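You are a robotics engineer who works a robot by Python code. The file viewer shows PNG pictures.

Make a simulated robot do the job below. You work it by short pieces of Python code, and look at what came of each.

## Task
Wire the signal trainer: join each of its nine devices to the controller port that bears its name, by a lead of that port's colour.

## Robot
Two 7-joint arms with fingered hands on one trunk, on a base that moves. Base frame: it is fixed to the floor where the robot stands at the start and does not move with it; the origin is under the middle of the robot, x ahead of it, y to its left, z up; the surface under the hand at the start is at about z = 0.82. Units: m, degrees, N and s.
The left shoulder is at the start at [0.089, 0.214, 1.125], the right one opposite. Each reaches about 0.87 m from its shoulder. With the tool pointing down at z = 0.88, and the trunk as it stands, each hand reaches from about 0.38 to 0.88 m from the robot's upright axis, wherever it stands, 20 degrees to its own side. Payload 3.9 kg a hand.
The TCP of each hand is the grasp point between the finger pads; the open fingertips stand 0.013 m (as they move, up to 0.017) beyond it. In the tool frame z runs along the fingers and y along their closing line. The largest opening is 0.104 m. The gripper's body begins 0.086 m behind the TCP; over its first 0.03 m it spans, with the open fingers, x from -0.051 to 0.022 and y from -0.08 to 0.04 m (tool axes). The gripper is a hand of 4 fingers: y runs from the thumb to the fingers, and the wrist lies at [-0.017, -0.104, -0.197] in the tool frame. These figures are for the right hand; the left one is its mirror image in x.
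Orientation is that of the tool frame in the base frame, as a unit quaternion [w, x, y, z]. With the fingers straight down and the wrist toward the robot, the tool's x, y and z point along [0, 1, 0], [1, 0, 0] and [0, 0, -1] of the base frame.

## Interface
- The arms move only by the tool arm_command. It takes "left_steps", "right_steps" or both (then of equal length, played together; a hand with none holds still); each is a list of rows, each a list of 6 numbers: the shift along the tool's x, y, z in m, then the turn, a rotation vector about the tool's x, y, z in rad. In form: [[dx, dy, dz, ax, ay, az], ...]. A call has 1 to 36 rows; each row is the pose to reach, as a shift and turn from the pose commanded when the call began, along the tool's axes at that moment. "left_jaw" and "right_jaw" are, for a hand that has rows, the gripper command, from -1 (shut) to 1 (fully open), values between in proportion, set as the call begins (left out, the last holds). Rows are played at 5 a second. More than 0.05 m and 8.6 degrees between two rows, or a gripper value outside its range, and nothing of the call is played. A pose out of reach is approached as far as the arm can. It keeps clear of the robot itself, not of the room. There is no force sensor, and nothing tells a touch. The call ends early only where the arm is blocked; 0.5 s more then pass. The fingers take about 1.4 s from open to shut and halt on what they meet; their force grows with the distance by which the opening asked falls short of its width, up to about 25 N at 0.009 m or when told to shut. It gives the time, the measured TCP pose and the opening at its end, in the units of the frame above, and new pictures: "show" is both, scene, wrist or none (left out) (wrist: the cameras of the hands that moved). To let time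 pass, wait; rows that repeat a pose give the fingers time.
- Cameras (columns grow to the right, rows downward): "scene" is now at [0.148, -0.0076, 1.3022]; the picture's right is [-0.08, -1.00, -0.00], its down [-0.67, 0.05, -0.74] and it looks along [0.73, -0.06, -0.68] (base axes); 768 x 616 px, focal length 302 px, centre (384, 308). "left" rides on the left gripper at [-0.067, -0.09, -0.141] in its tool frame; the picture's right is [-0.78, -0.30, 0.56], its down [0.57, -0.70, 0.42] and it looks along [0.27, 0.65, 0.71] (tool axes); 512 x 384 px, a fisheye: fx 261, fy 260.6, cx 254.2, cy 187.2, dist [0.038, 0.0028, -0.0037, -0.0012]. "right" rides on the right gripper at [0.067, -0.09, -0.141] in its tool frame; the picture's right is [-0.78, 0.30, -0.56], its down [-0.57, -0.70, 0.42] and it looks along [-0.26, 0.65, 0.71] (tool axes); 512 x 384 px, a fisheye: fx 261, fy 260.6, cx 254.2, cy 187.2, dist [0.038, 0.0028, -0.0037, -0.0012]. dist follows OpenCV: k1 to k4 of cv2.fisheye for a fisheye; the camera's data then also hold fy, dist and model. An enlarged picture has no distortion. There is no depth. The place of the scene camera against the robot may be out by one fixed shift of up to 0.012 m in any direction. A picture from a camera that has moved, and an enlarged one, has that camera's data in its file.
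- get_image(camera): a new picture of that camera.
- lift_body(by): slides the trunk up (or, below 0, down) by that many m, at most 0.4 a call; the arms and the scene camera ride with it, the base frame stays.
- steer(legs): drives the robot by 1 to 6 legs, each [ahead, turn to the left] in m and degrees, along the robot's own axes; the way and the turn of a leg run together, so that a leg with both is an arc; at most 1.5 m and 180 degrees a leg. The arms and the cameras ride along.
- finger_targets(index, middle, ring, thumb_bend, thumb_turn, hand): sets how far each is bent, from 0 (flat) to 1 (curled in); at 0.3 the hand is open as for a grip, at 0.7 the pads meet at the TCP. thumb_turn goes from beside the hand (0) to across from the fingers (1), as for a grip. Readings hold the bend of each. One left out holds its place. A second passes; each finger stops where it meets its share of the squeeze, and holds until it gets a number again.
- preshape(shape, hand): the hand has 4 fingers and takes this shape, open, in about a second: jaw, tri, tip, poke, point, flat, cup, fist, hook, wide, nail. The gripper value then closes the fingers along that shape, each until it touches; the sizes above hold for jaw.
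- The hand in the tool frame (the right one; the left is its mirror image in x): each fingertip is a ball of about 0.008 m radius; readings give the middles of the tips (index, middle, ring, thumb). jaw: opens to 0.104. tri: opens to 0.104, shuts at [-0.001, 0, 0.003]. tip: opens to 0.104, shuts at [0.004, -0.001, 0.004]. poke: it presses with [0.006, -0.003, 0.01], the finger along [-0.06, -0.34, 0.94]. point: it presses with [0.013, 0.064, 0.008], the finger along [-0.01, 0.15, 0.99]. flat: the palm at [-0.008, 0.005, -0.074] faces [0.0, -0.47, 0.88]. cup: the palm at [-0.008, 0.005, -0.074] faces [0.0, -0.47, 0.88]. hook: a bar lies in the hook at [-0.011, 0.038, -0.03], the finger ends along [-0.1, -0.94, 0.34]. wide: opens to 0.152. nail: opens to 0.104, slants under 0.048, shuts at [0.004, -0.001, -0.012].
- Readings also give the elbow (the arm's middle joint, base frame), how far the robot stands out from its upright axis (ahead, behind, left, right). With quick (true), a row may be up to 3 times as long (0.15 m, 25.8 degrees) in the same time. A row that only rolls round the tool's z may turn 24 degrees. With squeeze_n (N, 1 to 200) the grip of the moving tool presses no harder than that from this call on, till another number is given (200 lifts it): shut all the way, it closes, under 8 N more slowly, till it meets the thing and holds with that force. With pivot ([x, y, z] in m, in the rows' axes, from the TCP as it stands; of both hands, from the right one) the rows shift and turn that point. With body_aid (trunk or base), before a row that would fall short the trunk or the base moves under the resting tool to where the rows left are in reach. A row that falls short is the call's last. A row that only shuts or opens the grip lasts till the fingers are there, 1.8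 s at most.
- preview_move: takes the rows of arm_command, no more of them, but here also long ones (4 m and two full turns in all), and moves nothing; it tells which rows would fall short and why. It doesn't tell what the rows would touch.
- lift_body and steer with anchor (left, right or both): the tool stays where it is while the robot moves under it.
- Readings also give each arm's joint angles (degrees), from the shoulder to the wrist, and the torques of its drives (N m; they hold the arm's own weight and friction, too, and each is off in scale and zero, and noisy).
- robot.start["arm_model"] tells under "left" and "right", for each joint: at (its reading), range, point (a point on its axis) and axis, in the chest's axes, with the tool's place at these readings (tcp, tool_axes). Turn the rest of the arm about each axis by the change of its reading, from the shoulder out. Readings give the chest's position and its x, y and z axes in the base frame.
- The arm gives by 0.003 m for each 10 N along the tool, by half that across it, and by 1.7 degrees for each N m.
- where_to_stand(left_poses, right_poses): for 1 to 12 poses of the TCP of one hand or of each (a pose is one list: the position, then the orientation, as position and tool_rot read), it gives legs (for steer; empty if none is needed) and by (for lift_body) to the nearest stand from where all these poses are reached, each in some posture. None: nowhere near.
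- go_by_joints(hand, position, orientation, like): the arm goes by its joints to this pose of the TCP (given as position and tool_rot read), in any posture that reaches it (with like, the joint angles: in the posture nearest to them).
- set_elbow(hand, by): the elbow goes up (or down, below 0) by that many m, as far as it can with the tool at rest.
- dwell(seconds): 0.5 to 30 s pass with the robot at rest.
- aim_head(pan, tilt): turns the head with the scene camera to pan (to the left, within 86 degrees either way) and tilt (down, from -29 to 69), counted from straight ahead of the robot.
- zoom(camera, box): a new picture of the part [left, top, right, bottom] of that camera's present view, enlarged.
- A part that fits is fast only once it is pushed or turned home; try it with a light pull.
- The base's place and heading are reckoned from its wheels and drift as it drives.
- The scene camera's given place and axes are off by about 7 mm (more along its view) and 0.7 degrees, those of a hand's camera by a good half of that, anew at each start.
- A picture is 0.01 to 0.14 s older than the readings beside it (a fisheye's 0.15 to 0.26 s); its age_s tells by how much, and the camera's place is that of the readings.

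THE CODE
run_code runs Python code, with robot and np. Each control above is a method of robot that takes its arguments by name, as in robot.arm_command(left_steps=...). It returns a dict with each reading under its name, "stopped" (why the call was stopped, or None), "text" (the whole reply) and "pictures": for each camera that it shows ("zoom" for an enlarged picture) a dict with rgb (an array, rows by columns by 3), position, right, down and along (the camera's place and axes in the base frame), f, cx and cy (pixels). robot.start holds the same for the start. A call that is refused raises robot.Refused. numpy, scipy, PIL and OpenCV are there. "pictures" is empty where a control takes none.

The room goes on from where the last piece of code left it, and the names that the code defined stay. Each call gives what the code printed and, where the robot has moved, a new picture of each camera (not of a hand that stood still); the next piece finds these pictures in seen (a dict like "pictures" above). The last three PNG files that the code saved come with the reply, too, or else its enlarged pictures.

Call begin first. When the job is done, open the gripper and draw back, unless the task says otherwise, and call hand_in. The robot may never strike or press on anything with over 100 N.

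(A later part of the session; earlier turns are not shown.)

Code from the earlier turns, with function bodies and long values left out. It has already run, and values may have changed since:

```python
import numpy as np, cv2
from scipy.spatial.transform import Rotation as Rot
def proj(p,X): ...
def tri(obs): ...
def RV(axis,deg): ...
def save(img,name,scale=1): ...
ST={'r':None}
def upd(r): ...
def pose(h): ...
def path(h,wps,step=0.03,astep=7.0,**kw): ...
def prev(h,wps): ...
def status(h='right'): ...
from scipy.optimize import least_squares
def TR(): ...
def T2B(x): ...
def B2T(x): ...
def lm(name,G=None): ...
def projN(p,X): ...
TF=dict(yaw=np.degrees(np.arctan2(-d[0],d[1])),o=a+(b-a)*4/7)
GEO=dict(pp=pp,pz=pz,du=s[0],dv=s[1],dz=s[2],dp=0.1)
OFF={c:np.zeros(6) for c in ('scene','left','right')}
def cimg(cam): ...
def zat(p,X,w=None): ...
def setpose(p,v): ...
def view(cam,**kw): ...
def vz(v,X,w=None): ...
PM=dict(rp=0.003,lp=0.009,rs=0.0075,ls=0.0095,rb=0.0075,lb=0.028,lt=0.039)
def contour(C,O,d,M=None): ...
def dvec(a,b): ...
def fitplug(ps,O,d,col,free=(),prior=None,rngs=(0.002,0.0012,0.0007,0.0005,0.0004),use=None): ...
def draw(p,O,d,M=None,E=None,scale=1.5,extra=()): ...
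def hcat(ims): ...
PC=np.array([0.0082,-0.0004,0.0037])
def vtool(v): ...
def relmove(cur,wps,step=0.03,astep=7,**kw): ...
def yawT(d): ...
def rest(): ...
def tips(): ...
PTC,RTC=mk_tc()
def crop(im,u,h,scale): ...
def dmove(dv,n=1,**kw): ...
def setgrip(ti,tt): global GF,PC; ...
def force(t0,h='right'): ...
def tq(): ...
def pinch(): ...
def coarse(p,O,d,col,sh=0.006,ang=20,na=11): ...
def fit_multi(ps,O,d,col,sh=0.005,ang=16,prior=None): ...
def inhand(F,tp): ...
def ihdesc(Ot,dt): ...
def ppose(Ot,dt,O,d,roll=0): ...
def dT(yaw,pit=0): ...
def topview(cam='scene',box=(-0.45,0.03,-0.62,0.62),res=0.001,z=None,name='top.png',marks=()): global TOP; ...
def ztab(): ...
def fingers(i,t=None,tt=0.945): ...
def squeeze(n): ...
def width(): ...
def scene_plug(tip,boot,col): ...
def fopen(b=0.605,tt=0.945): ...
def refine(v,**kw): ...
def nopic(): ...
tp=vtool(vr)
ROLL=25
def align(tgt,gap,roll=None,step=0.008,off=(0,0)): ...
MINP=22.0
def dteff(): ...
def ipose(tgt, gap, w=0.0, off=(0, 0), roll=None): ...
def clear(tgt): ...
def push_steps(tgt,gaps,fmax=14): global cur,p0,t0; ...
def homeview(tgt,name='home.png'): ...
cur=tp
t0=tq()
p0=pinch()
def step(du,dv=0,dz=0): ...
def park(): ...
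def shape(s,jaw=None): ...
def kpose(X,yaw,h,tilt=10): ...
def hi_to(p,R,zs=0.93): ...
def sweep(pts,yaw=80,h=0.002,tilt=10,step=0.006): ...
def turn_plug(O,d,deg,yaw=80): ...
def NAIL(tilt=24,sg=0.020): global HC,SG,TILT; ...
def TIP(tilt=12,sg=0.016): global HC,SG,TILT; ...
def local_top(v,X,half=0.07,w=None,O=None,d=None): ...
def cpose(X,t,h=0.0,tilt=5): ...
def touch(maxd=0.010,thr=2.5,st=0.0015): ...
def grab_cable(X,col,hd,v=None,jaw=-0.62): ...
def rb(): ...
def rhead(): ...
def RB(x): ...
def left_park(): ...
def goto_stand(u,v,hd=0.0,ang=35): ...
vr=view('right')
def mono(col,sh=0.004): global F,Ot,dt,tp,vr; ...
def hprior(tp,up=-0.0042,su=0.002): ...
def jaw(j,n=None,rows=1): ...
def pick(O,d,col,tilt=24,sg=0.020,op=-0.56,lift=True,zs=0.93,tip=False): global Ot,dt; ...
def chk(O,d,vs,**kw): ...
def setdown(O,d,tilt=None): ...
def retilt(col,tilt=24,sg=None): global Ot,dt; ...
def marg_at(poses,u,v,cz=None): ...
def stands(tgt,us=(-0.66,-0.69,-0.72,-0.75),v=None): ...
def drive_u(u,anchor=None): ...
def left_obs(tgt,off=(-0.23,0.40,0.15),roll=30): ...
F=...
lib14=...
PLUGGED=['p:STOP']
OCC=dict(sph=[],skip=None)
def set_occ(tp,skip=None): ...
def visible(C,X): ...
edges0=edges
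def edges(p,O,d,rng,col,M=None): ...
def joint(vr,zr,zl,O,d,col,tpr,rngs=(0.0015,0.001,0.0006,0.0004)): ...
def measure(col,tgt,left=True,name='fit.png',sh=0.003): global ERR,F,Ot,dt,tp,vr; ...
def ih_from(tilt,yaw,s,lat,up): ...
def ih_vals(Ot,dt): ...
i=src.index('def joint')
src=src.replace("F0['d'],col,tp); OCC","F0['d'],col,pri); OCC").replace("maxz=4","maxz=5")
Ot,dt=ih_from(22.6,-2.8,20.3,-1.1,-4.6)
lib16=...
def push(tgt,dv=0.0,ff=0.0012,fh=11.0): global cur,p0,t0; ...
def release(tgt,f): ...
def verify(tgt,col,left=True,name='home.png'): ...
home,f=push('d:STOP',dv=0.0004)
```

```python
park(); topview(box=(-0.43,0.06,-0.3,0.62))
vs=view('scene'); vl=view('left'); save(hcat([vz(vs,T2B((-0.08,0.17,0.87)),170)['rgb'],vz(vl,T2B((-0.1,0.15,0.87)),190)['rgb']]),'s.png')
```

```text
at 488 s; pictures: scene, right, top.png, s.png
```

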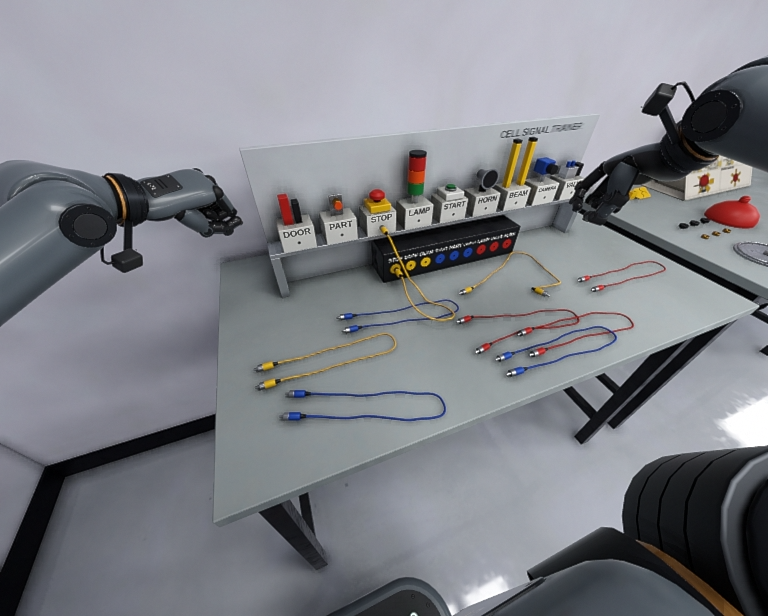

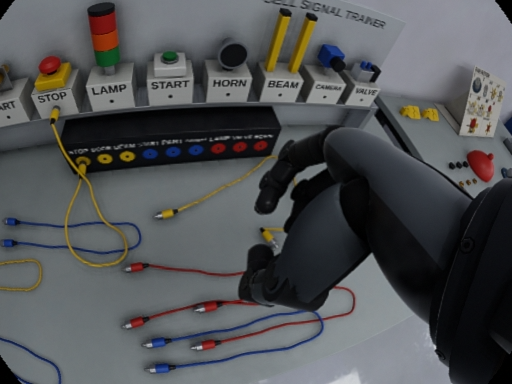

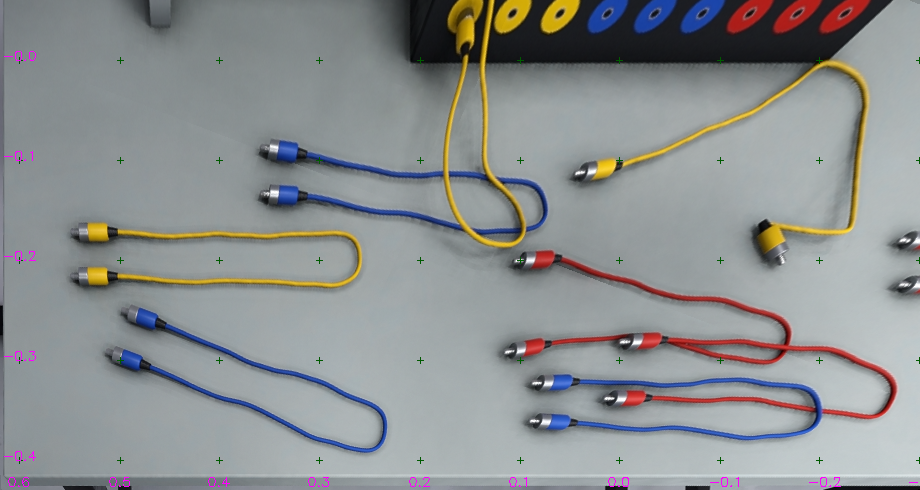

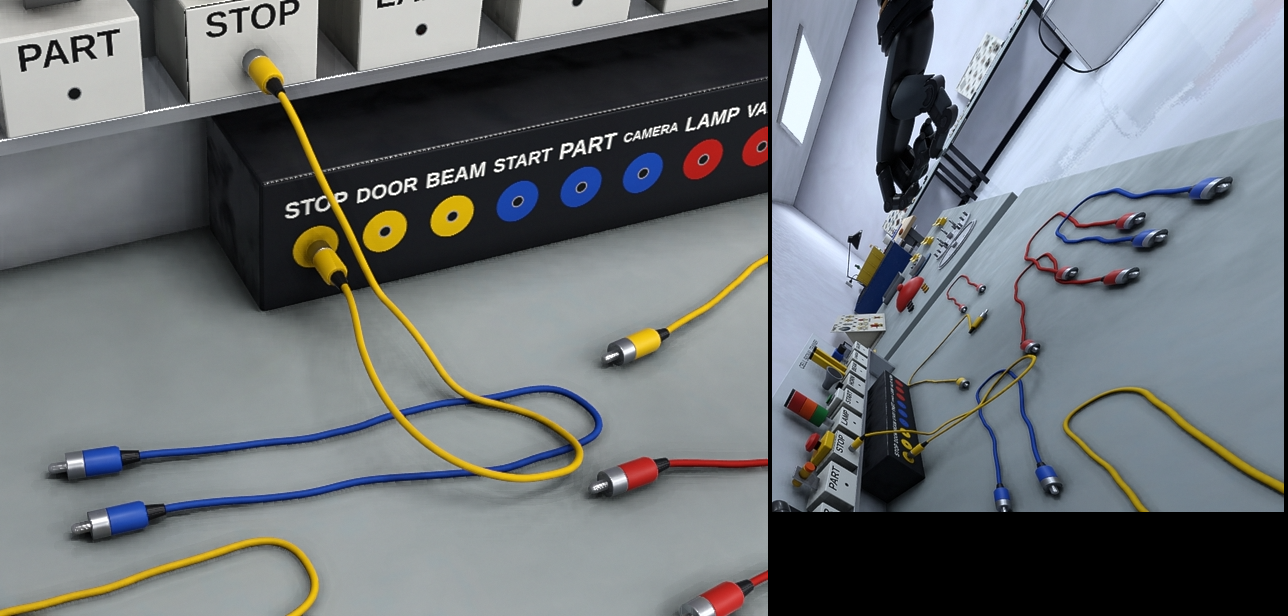

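```python
zs_=vz(vs,T2B((-0.08,0.17,0.87)),170); vr=view('right',maxz=3)
X,e=tri([(zs_,535,479),(vr['pic'],100,265.5)]); print(B2T(X),e); print(B2T(tri([(zs_,470,397),(vr['pic'],104,221)])[0]))
left_park(); NAIL(); tc=dT(90); hi_to(*cpose(X,tc,0.07,8)); shape('nail',-0.45)
path('right',[cpose(X,tc,0.03,8),cpose(X,tc,0.004,8)],step=0.01); jaw(-1,4,2); print(width()); dmove([0,0,0.03],3); rest(); nopic()
```

```text
[-0.1967  0.1403  0.8395] [0.0009 0.0009]
[-0.1159  0.1349  0.8283]
12.1
at 501 s; pictures: scene, right, left
```

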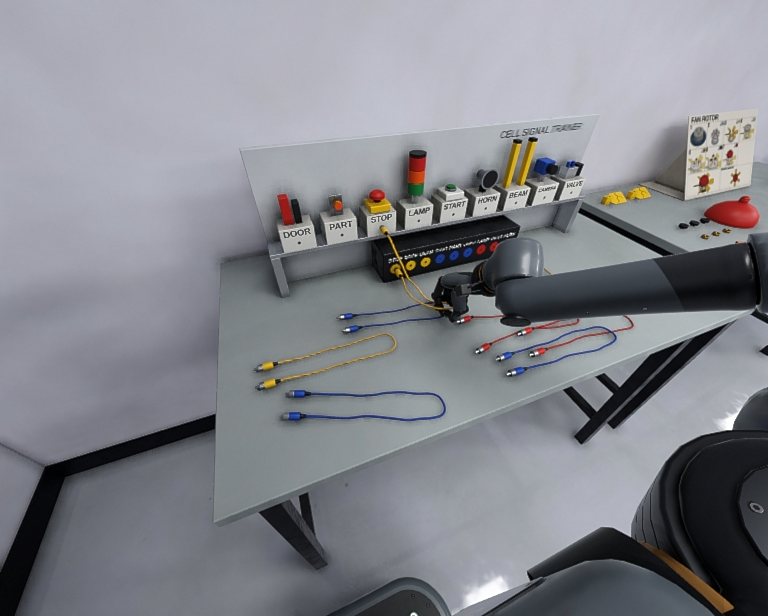

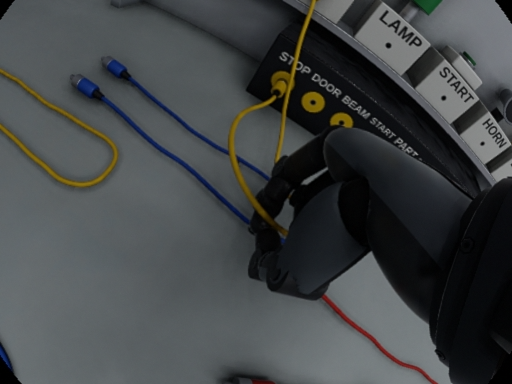

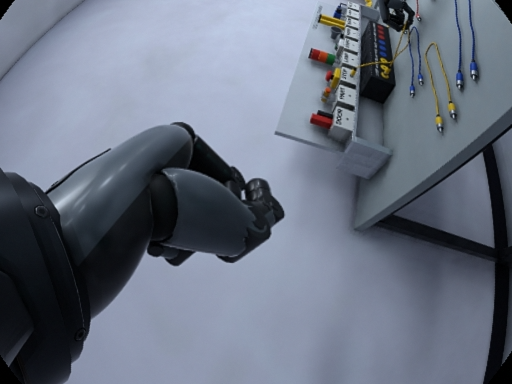

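```python
def handviews(w=110,name='s.png',cams=('right','scene','left')):
    p,R=pose('right'); c=p+R@PC; ims=[]
    for k in cams:
        P=cimg(k); z=zat(P,c,{'right':w*1.3,'scene':128,'left':86}[k]); ims.append(crop(draw(z,None,None,scale=1 if k!='left' else 2),proj(z,c),256,1 if k!='left' else 2))
    save(hcat(ims),name)
handviews()
```

```text
at 501 s; pictures: s.png
```

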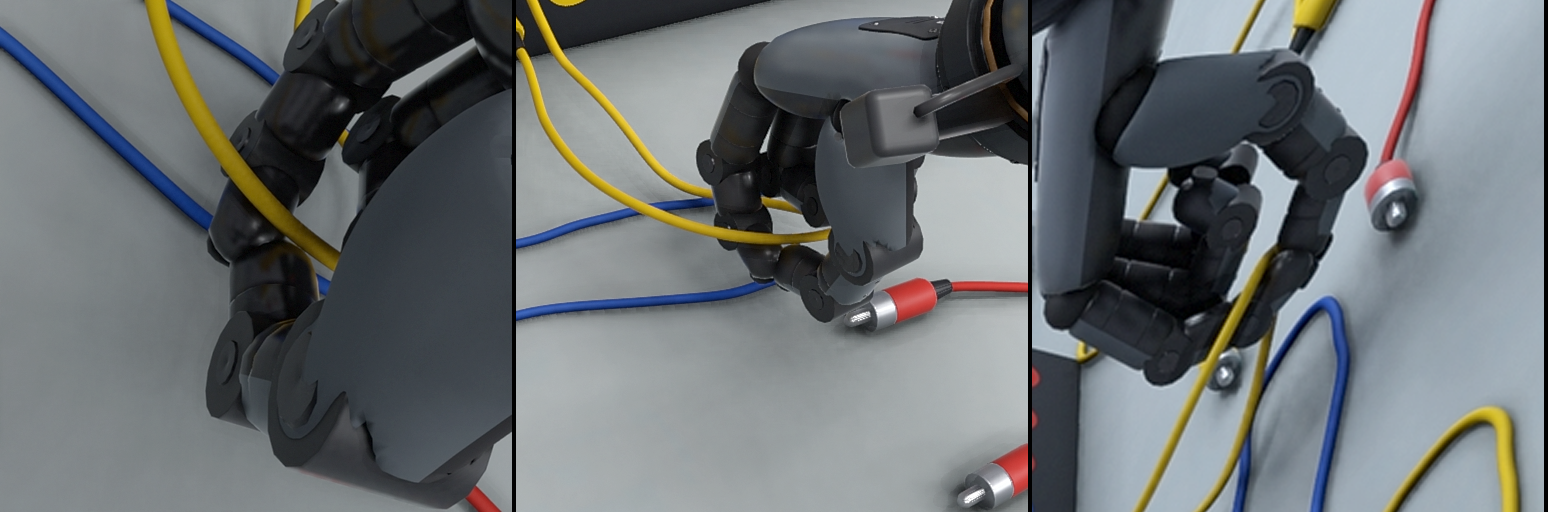

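```python
W=[(-0.185,0.2,0.055,75,10),(-0.14,0.3,0.055,58,14),(-0.06,0.35,0.05,42,18),(-0.04,0.355,0.035,40,18)]
wps=[cpose(T2B((u,v,0)),dT(y),h,t) for u,v,h,y,t in W]
t=prev('right',wps); print(t[:300]); p,R=wps[-1]; print('cam',B2T(p+R@PTC))
if t.startswith('every'):
    path('right',wps[:3],step=0.012,astep=5); rest(); status(); nopic()
```

```text
every row is in reach
right fingertips at the last pose, as now bent (base frame): [[0.913, 0.105, 0.863], [0.883, 0.097, 0.898], [0.863, 0.092, 0.899], [0.902, 0.109, 0.862]]
cam [-0.0823  0.4392  1.005 ]
right p [0.8876, 0.1068, 0.865] q [-0.037, 0.962, 0.222, 0.152] w 0.0001 J [86.3, 53.8, -99.1, 101.9, 48.9, -70.3, 135.8] elbow [0.4991, -0.0277, 1.1557] chest [0.2708, 0.4162, 1.1145]
at 507 s; pictures: scene, right
```

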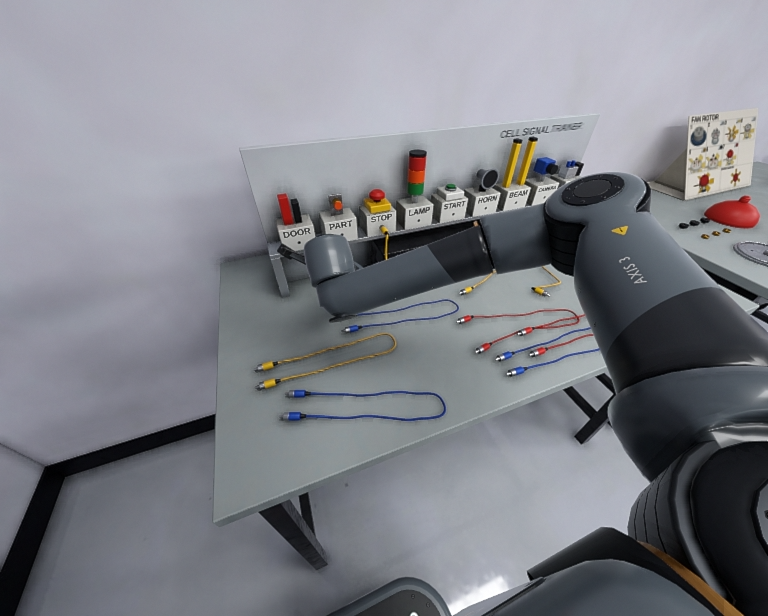

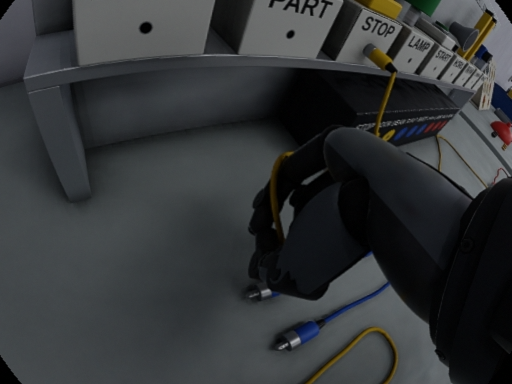

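```python
path('right',wps[3:],step=0.01); jaw(0.45,rows=3); upd(robot.dwell(seconds=1)); dmove(np.array([0,0,0.04])-dT(0)*0.005,5); upd(robot.dwell(seconds=1)); handviews(cams=('right','left'),w=150)
```

```text
at 514 s; pictures: scene, right, s.png
```

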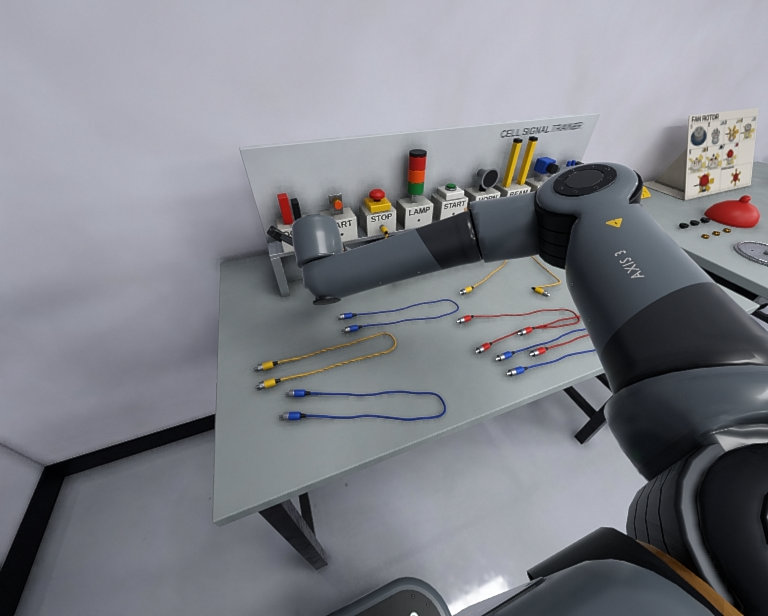

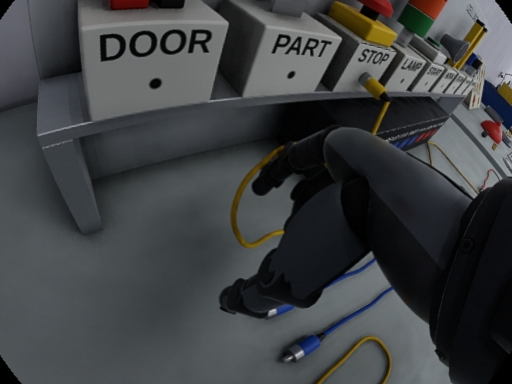

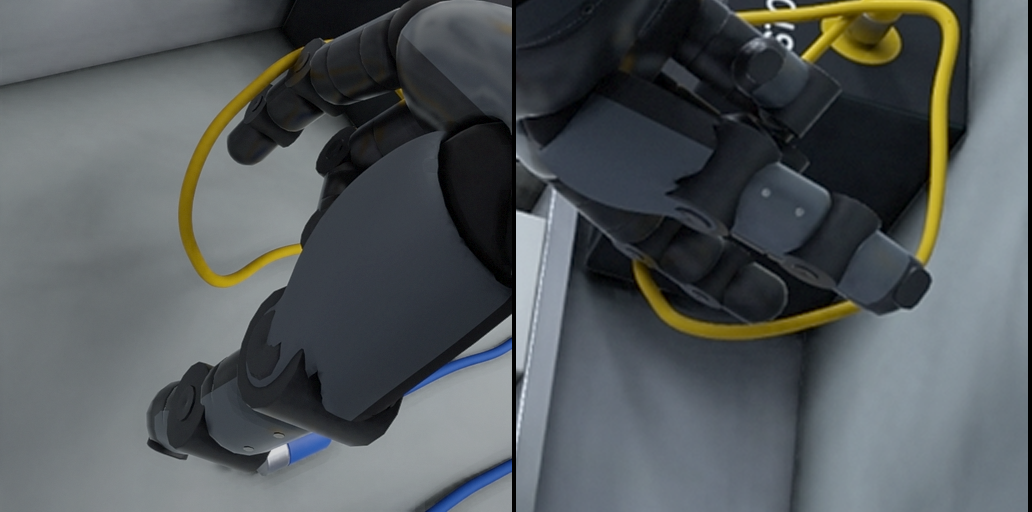

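```python
dmove(np.array([0,0,0.03])-dT(0)*0.03,6); rest(); a=cimg('right')['rgb']; dmove(np.array([0,0,0.02])-dT(0)*0.05,6); rest(); save(a,'s.png')
```

```text
at 518 s; pictures: scene, right, s.png
```

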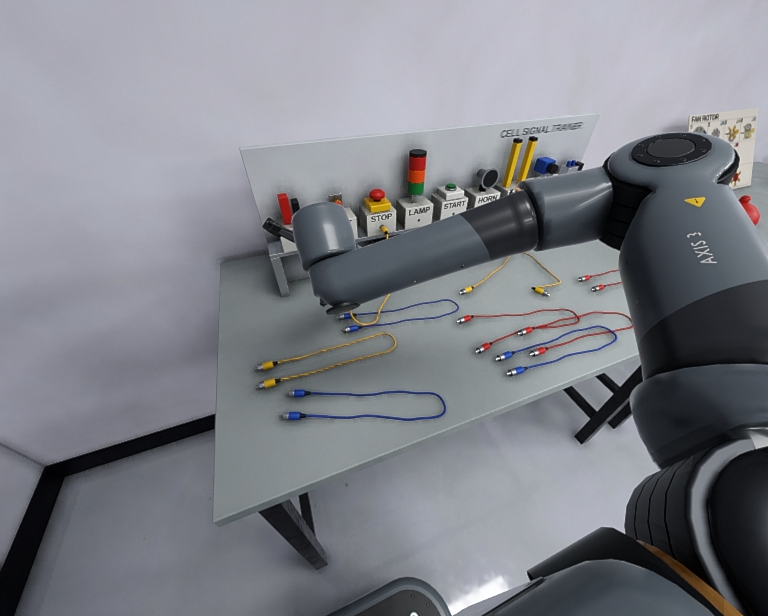

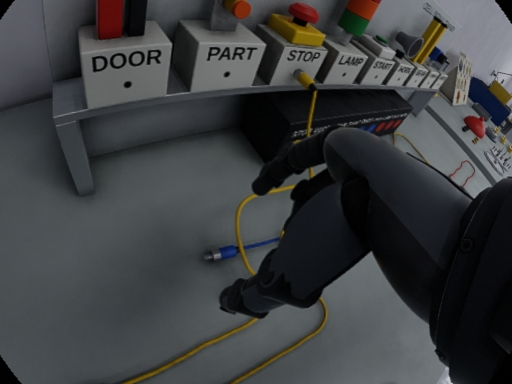

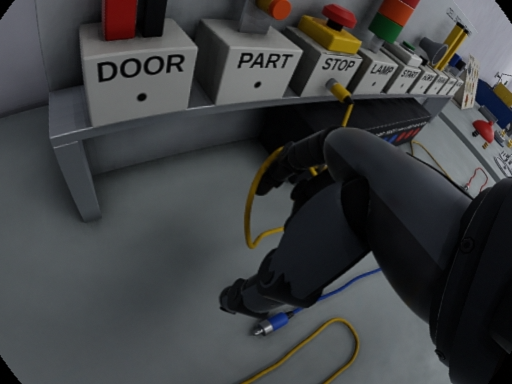

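```python
dmove([0,0,0.05],3); shape('nail',-0.5); park(); vs=view('scene'); vr=view('right',maxz=3)
Z=[vz(vs,T2B((-0.06,0.25,0.87)),170),vz(vr,T2B((-0.06,0.25,0.87)),150)]; save(hcat([z['rgb'] for z in Z]),'s.png')
```

```text
at 524 s; pictures: scene, right, s.png
```

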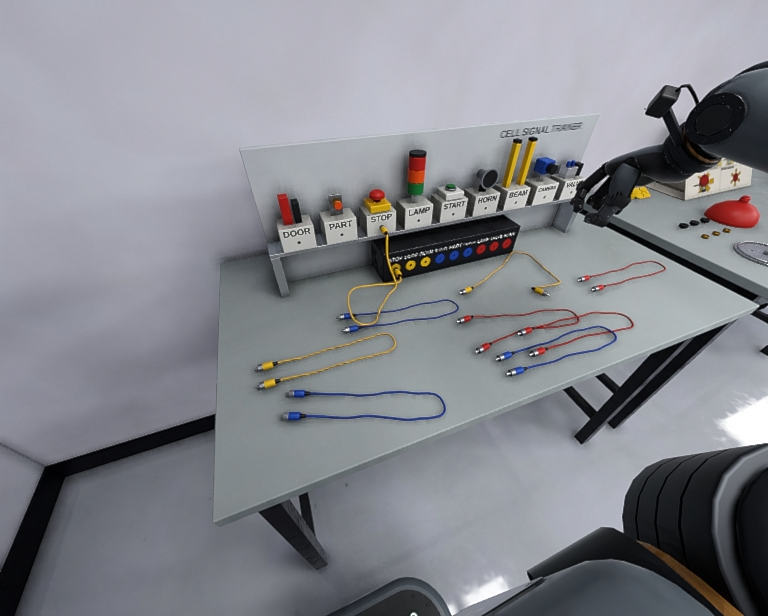

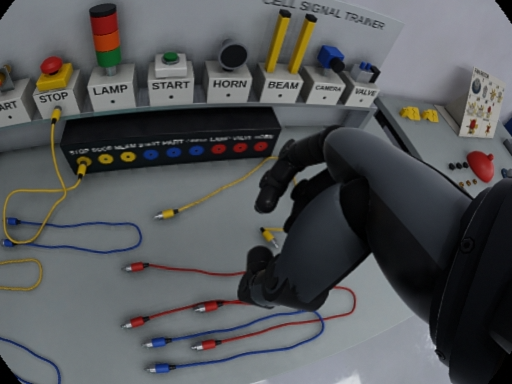

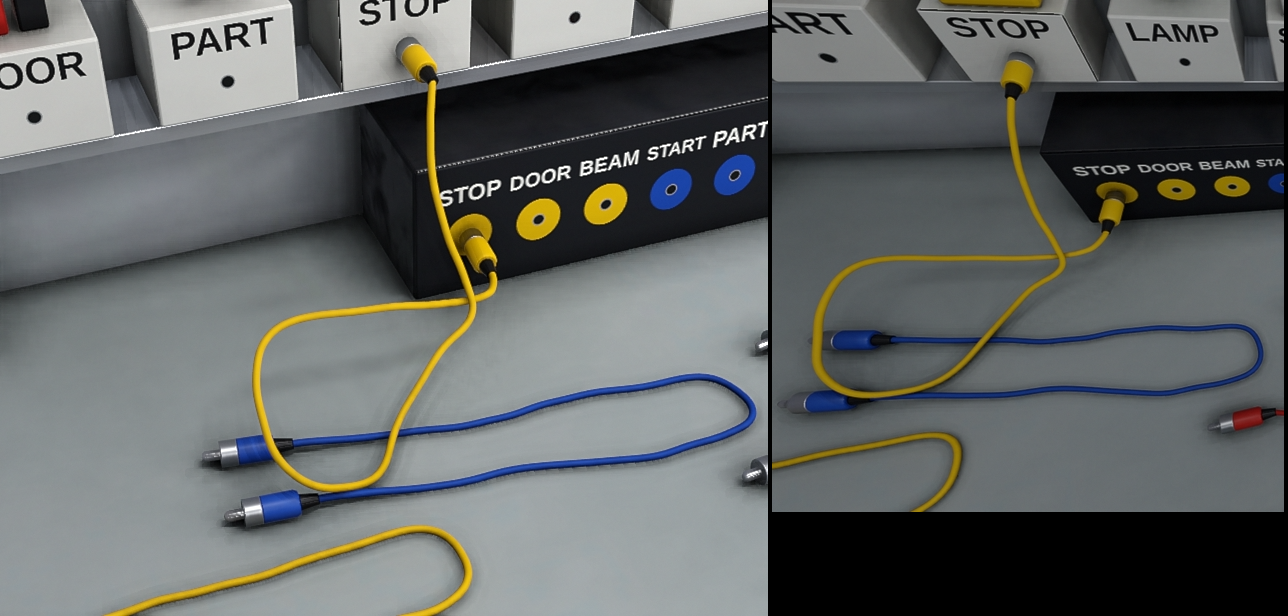

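```python
for a,b in (((433,85),(240,100)),((433,170),(245,165)),((455,245),(270,220)),((473,305),(291,262)),((440,355),(247,305)),((258,380),(45,330)),((335,489),(85,393))):
    X,e=tri([(Z[0],*a),(Z[1],*b)]); print(B2T(X),e.round(4))
vl=view('left'); O=T2B(lm('p:STOP')-[0.004,0,0]); zz=[vz(vr,O),vz(vs,O),vz(vl,O)]; Fv=fitplug(zz,O,dT(0),'y',use=('bd','ring','sl')); print((B2T(Fv['O'])-lm('p:STOP'))*1000,yawT(Fv['d']),Fv['inl'],Fv['n'])
save(hcat([crop(draw(z,Fv['O'],Fv['d'],scale=2.5),proj(z,O),200,2.5) for z in zz]),'s.png')
```

```text
[-0.0026  0.2     0.9615] [0.0001 0.0001]
[-0.027   0.2093  0.9261] [0.0002 0.0002]
[-0.0502  0.2058  0.8927] [0. 0.]
[-0.0688  0.2022  0.8645] [0.0004 0.0004]
[-0.0943  0.2299  0.8554] [0.0027 0.0027]
[-0.1023  0.3274  0.8712] [0.0062 0.0062]
[-0.1456  0.3093  0.841 ] [0.0038 0.0038]
[-3.6607  0.7606  0.1507] (-4.0, -1.3) 144 170
at 524 s; pictures: s.png
```

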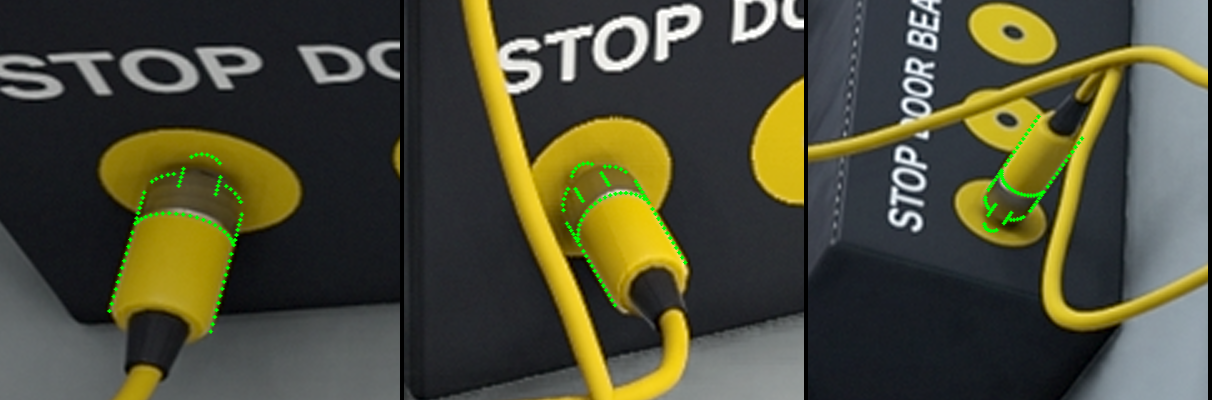

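```python
import inspect
status('right'); status('left'); print(rb(),rhead(),TF,GEO)
print(ST['r'].keys())
topview()
```

```text
right p [0.5752, -0.2132, 1.081] q [-0.104, 0.925, 0.329, 0.161] w 0.0255 J [100.5, 132.2, -91.6, 116.8, 99.9, -61.0, 48.4] elbow [0.1384, -0.049, 1.203] chest [0.2697, 0.4157, 1.1153]
left p [0.7963, 0.6865, 1.1216] q [0.231, 0.887, 0.145, 0.371] w 0.0 J [-25.2, 54.2, 62.5, 132.7, 116.5, -60.0, -58.4] elbow [0.378, 0.873, 0.9855] chest [0.2697, 0.4157, 1.1153]
[-0.7402  0.4744  0.    ] 0.727425537856238 {'yaw': np.float64(-16.02742553785624), 'o': array([ 0.8484, -0.244 ,  0.    ])} {'pp': np.float64(0.044), 'pz': np.float64(0.8590575976927883), 'du': np.float64(0.035), 'dv': np.float64(1.1631022653791328e-23), 'dz': np.float64(0.9640575976927883), 'dp': np.float64(0.1)}
dict_keys(['stopped', 'text', 'time', 'left_position', 'left_tool_rot', 'left_width', 'left_shape', 'left_bend', 'left_fingertips', 'left_joint angles', 'left_joint torques', 'left_elbow', 'right_position', 'right_tool_rot', 'right_width', 'right_shape', 'right_bend', 'right_fingertips', 'right_joint angles', 'right_joint torques', 'right_elbow', 'trunk travel left (down, up)', 'robot x, y, heading', 'stands out', 'chest position', 'chest axes', 'head pan, tilt', 'arm_model', "left joints allow a turn about the tool's z of", "right joints allow a turn about the tool's z of", 'right hand out of reach, approached as far as the arm can'])
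at 524 s; pictures: top.png
```

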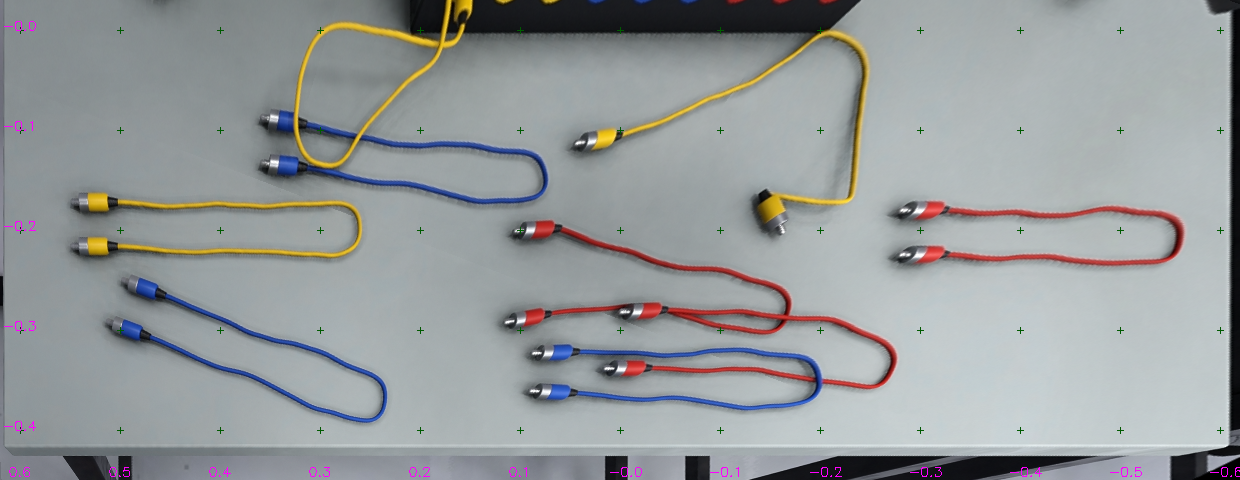

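```python
vs=view('scene'); save(vs['pic']['rgb'],'a.png',1.5)
z=vz(vs,T2B(lm('p:STOP')+[-0.03,0,0.03]),170); save(draw(z,None,None,scale=1.3),'b.png')
print(MINP,ROLL,PC,GF,PTC)
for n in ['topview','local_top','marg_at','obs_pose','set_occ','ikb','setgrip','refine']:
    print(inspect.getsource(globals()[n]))
```

```text
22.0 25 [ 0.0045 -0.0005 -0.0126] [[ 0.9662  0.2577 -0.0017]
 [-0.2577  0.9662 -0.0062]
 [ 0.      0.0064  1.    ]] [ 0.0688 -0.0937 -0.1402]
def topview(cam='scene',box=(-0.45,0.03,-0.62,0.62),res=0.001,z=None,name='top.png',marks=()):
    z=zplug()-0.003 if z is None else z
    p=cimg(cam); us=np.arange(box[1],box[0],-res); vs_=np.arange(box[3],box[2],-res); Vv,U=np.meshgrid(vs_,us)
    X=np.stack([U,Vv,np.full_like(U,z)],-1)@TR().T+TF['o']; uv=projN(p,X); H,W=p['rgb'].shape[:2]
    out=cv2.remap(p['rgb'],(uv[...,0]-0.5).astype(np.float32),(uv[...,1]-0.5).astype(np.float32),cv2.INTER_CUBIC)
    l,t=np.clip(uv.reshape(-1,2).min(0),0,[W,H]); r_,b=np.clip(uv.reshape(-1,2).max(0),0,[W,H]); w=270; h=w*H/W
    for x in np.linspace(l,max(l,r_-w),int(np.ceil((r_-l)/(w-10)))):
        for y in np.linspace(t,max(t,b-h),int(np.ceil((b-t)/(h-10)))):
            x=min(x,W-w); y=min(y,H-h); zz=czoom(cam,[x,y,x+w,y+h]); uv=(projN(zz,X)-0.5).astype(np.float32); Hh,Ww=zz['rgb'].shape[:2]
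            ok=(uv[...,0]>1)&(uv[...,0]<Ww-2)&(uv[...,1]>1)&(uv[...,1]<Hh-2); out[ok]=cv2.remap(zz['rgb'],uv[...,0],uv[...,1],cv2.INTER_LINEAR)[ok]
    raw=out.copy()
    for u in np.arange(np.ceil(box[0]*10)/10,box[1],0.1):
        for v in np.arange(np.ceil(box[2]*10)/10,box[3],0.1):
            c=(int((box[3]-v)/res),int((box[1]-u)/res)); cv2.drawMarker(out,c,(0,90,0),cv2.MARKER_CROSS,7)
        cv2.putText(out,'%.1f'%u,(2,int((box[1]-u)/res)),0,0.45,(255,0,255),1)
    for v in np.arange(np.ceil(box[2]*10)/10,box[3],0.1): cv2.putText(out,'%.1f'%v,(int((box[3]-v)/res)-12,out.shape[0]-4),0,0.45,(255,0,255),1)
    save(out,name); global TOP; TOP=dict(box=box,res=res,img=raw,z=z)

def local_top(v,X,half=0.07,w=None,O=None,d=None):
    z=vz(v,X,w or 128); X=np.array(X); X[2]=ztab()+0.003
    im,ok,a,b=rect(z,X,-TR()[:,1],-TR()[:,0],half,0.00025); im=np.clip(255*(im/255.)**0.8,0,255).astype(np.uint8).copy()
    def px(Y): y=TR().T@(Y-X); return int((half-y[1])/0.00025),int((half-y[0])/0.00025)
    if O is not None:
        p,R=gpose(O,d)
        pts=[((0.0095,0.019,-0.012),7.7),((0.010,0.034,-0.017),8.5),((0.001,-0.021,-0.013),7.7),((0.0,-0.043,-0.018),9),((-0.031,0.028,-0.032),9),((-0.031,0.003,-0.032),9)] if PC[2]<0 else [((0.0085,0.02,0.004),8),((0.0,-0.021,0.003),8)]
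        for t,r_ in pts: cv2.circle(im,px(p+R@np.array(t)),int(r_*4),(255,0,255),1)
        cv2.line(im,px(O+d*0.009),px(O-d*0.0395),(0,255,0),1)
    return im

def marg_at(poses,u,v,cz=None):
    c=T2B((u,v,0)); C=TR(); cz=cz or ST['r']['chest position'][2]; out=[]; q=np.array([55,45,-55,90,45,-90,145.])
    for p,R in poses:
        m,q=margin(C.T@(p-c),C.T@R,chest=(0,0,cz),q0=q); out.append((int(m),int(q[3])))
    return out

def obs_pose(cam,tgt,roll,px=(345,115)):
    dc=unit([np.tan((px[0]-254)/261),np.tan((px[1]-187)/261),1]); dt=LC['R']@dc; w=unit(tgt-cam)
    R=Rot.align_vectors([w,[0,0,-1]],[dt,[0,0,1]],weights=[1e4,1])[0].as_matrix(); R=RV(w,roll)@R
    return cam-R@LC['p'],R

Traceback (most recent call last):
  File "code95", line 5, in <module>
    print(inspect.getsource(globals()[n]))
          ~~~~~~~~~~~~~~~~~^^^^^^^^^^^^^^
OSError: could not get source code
at 524 s; pictures: a.png, b.png
```

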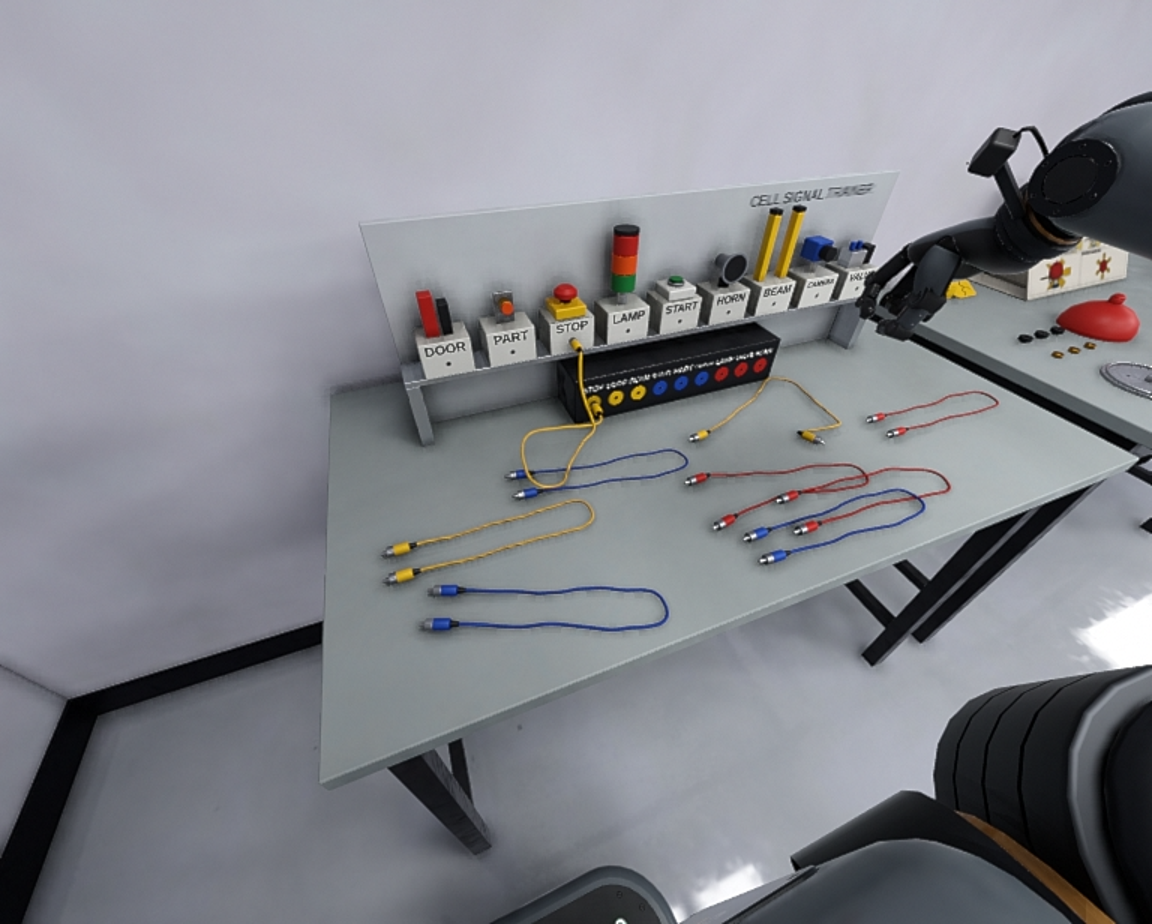

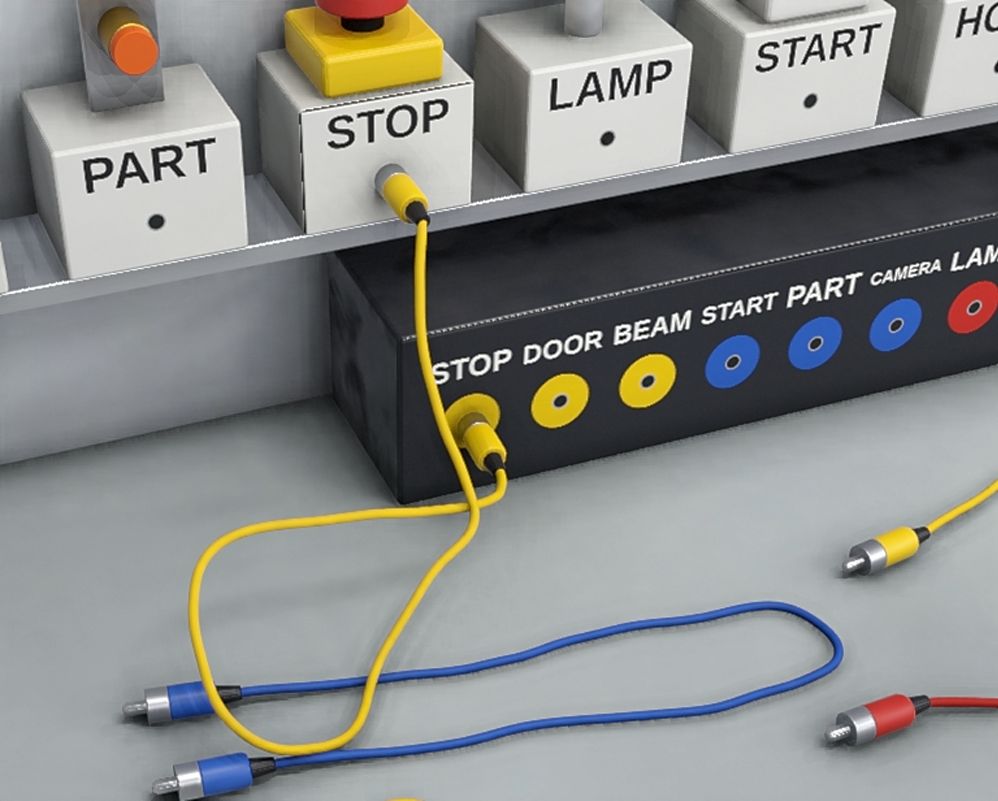

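```python
tgt='p:STOP'; NAIL(30,0.020); Ot,dt=ih_from(30,-3,20,-1.5,-4.5)
Og=T2B(lm(tgt)+[-0.0037,0,0]); pg,Rg=ppose(Ot,dt,Og,dT(0),28)
up=RV(dT(0),28)@np.array([0,0,1.]); lft=TR()[:,1]
pre=pg+up*0.035-dT(0)*0.03-lft*0.02
print(prev('right',[(pre+[0,0,0.05]-dT(0)*0.05-lft*0.04,Rg),(pre,Rg),(pg,Rg),(pg+dT(0)*0.015,Rg)])[:300])
print('cam',B2T(pg+Rg@PTC))
left_obs(tgt)
path('right',[(pre+[0,0,0.05]-dT(0)*0.05-lft*0.04,Rg)],step=0.04,astep=8); shape('nail',-0.56)
path('right',[(pre,Rg)],step=0.02); rest(); status(); handviews()
```

```text
every row is in reach
right fingertips at the last pose, as now bent (base frame): [[0.879, -0.094, 0.851], [0.858, -0.071, 0.885], [0.843, -0.058, 0.887], [0.893, -0.059, 0.872]]
cam [-0.0088  0.1657  1.0321]
right p [0.8375, -0.0921, 0.883] q [-0.222, 0.881, -0.337, 0.249] w 0.0232 J [85.7, 72.8, -95.9, 93.1, 84.0, -65.9, 162.6] elbow [0.4234, -0.0763, 1.181] chest [0.271, 0.4149, 1.1136]
at 534 s; pictures: scene, right, left, s.png
```

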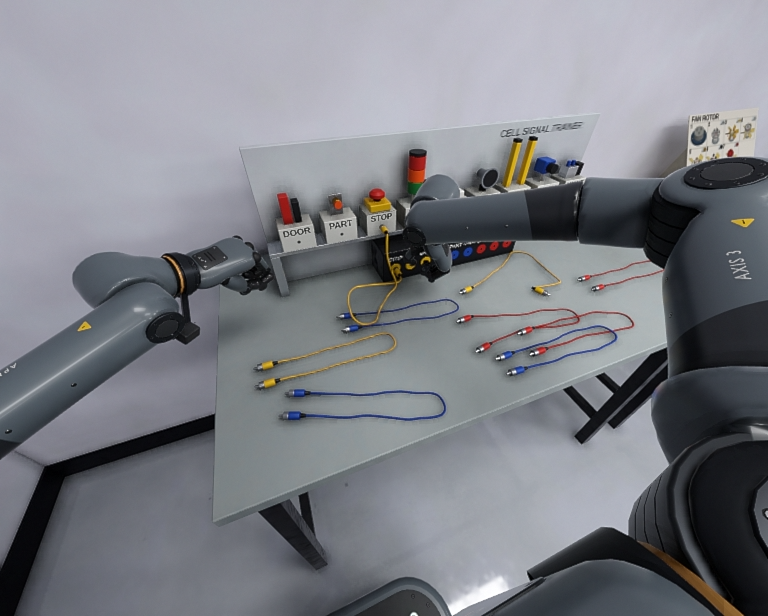

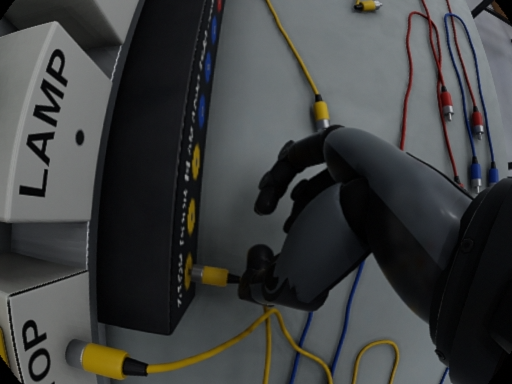

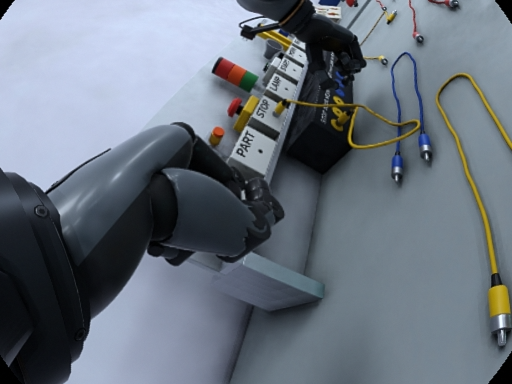

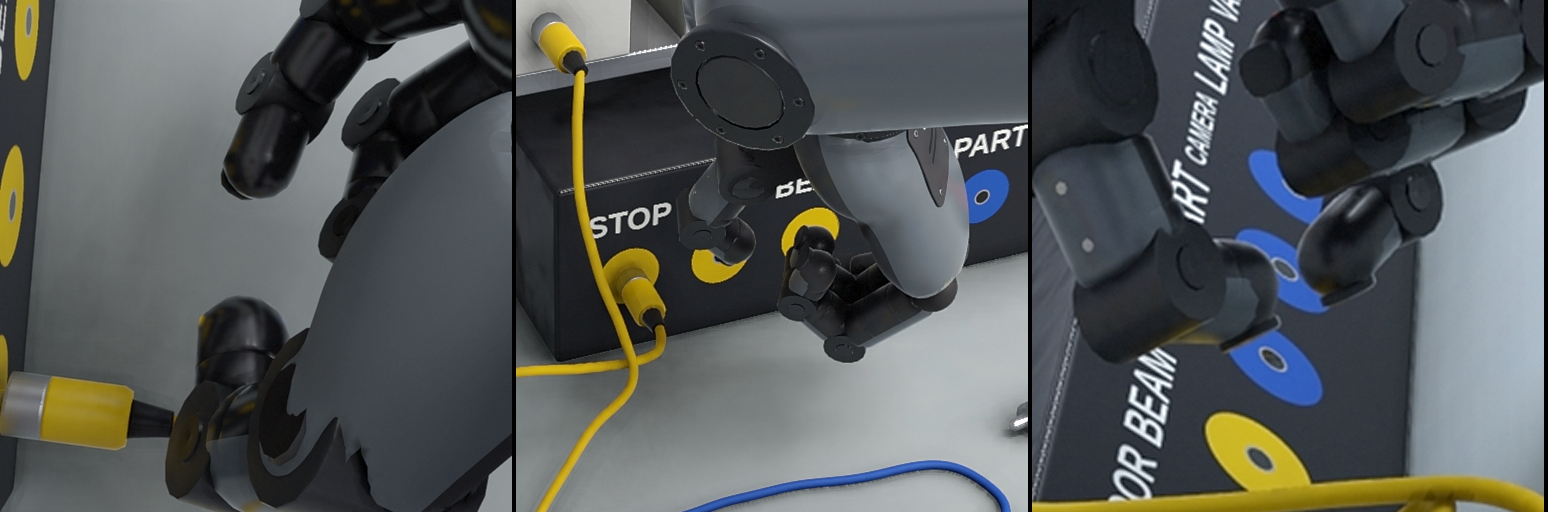

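```python
vr=view('right',maxz=5); tp=vtool(vr); print(len(vr['obs']),(vr['e']*1000).round(1)); t0=tq()
relmove(tp,[(pg+up*0.025-dT(0)*0.002-lft*0.008,Rg),(pg+up*0.018,Rg)],step=0.01); rest(); print(TR().T@force(t0))
vr=view('right',maxz=5); tp=vtool(vr); print(len(vr['obs']),(vr['e']*1000).round(1),B2T(tp[0]+tp[1]@PC))
relmove(tp,[(pg,Rg)],step=0.006); rest(); print(TR().T@force(t0),pinch()); handviews()
```

```text
0 [0. 0. 0. 0. 0. 0.]
[-0.0699 -0.4889  1.1205]
0 [0. 0. 0. 0. 0. 0.] [-0.0241  0.1639  0.8791]
[-1.2743 -0.3241  1.8588] [-0.0216  0.1722  0.8624]
at 538 s; pictures: scene, right, s.png
```

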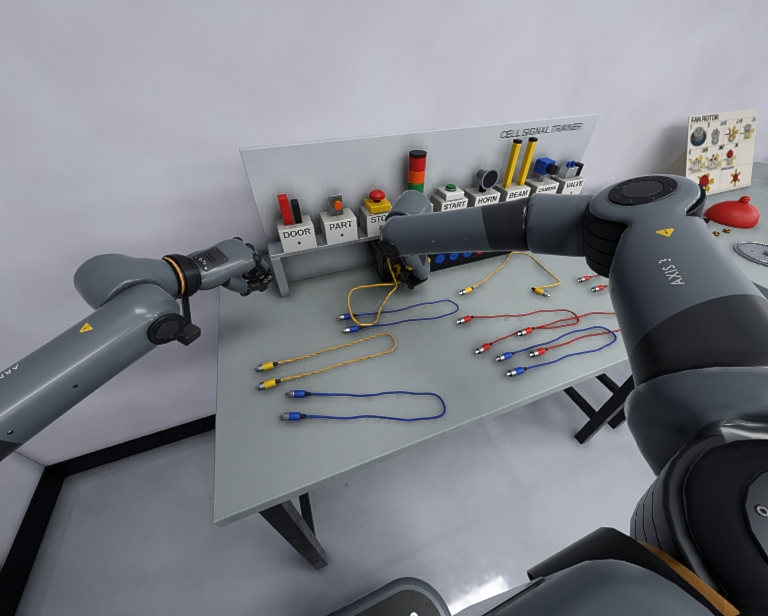

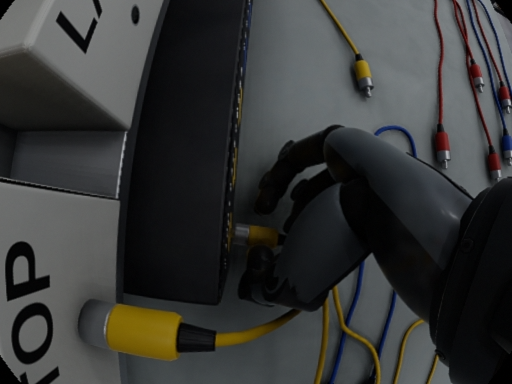

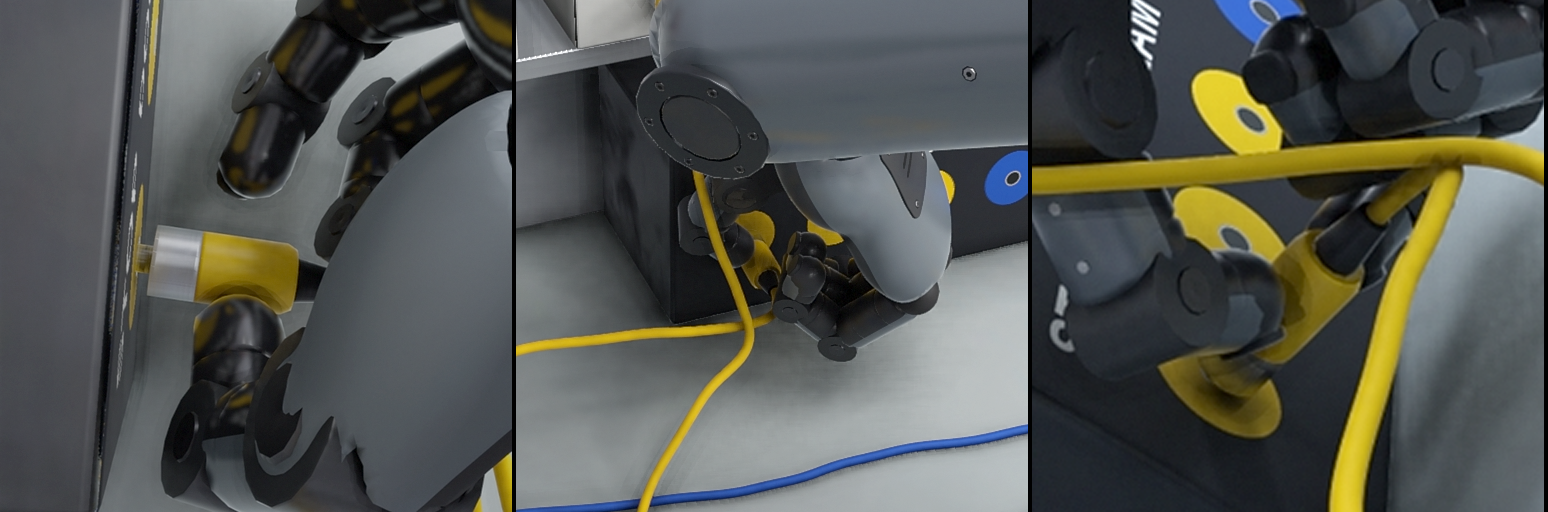

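```python
vr=view('right',maxz=5); tp=vtool(vr); zr=vz(vr,Og-dT(0)*0.005)
Fq=fit_multi([zr],Og,dT(-4),'y',sh=0.005,ang=10,prior=lambda O,d:[(O[2]-GEO['pz'])/0.0003,d[2]/0.03])
print(B2T(Fq['O']),yawT(Fq['d']),Fq['inl'],Fq['n'],ihdesc(*inhand(Fq,tp)),len(vr['obs']))
save(draw(zr,Fq['O'],Fq['d']),'fit.png')
```

```text
[-0.0027  0.1773  0.8578] (-4.1, -1.1) 59 72 tilt 28.9 yaw 1.5 s 18.8 lat -4.6 up -5.8 0
at 538 s; pictures: fit.png
```

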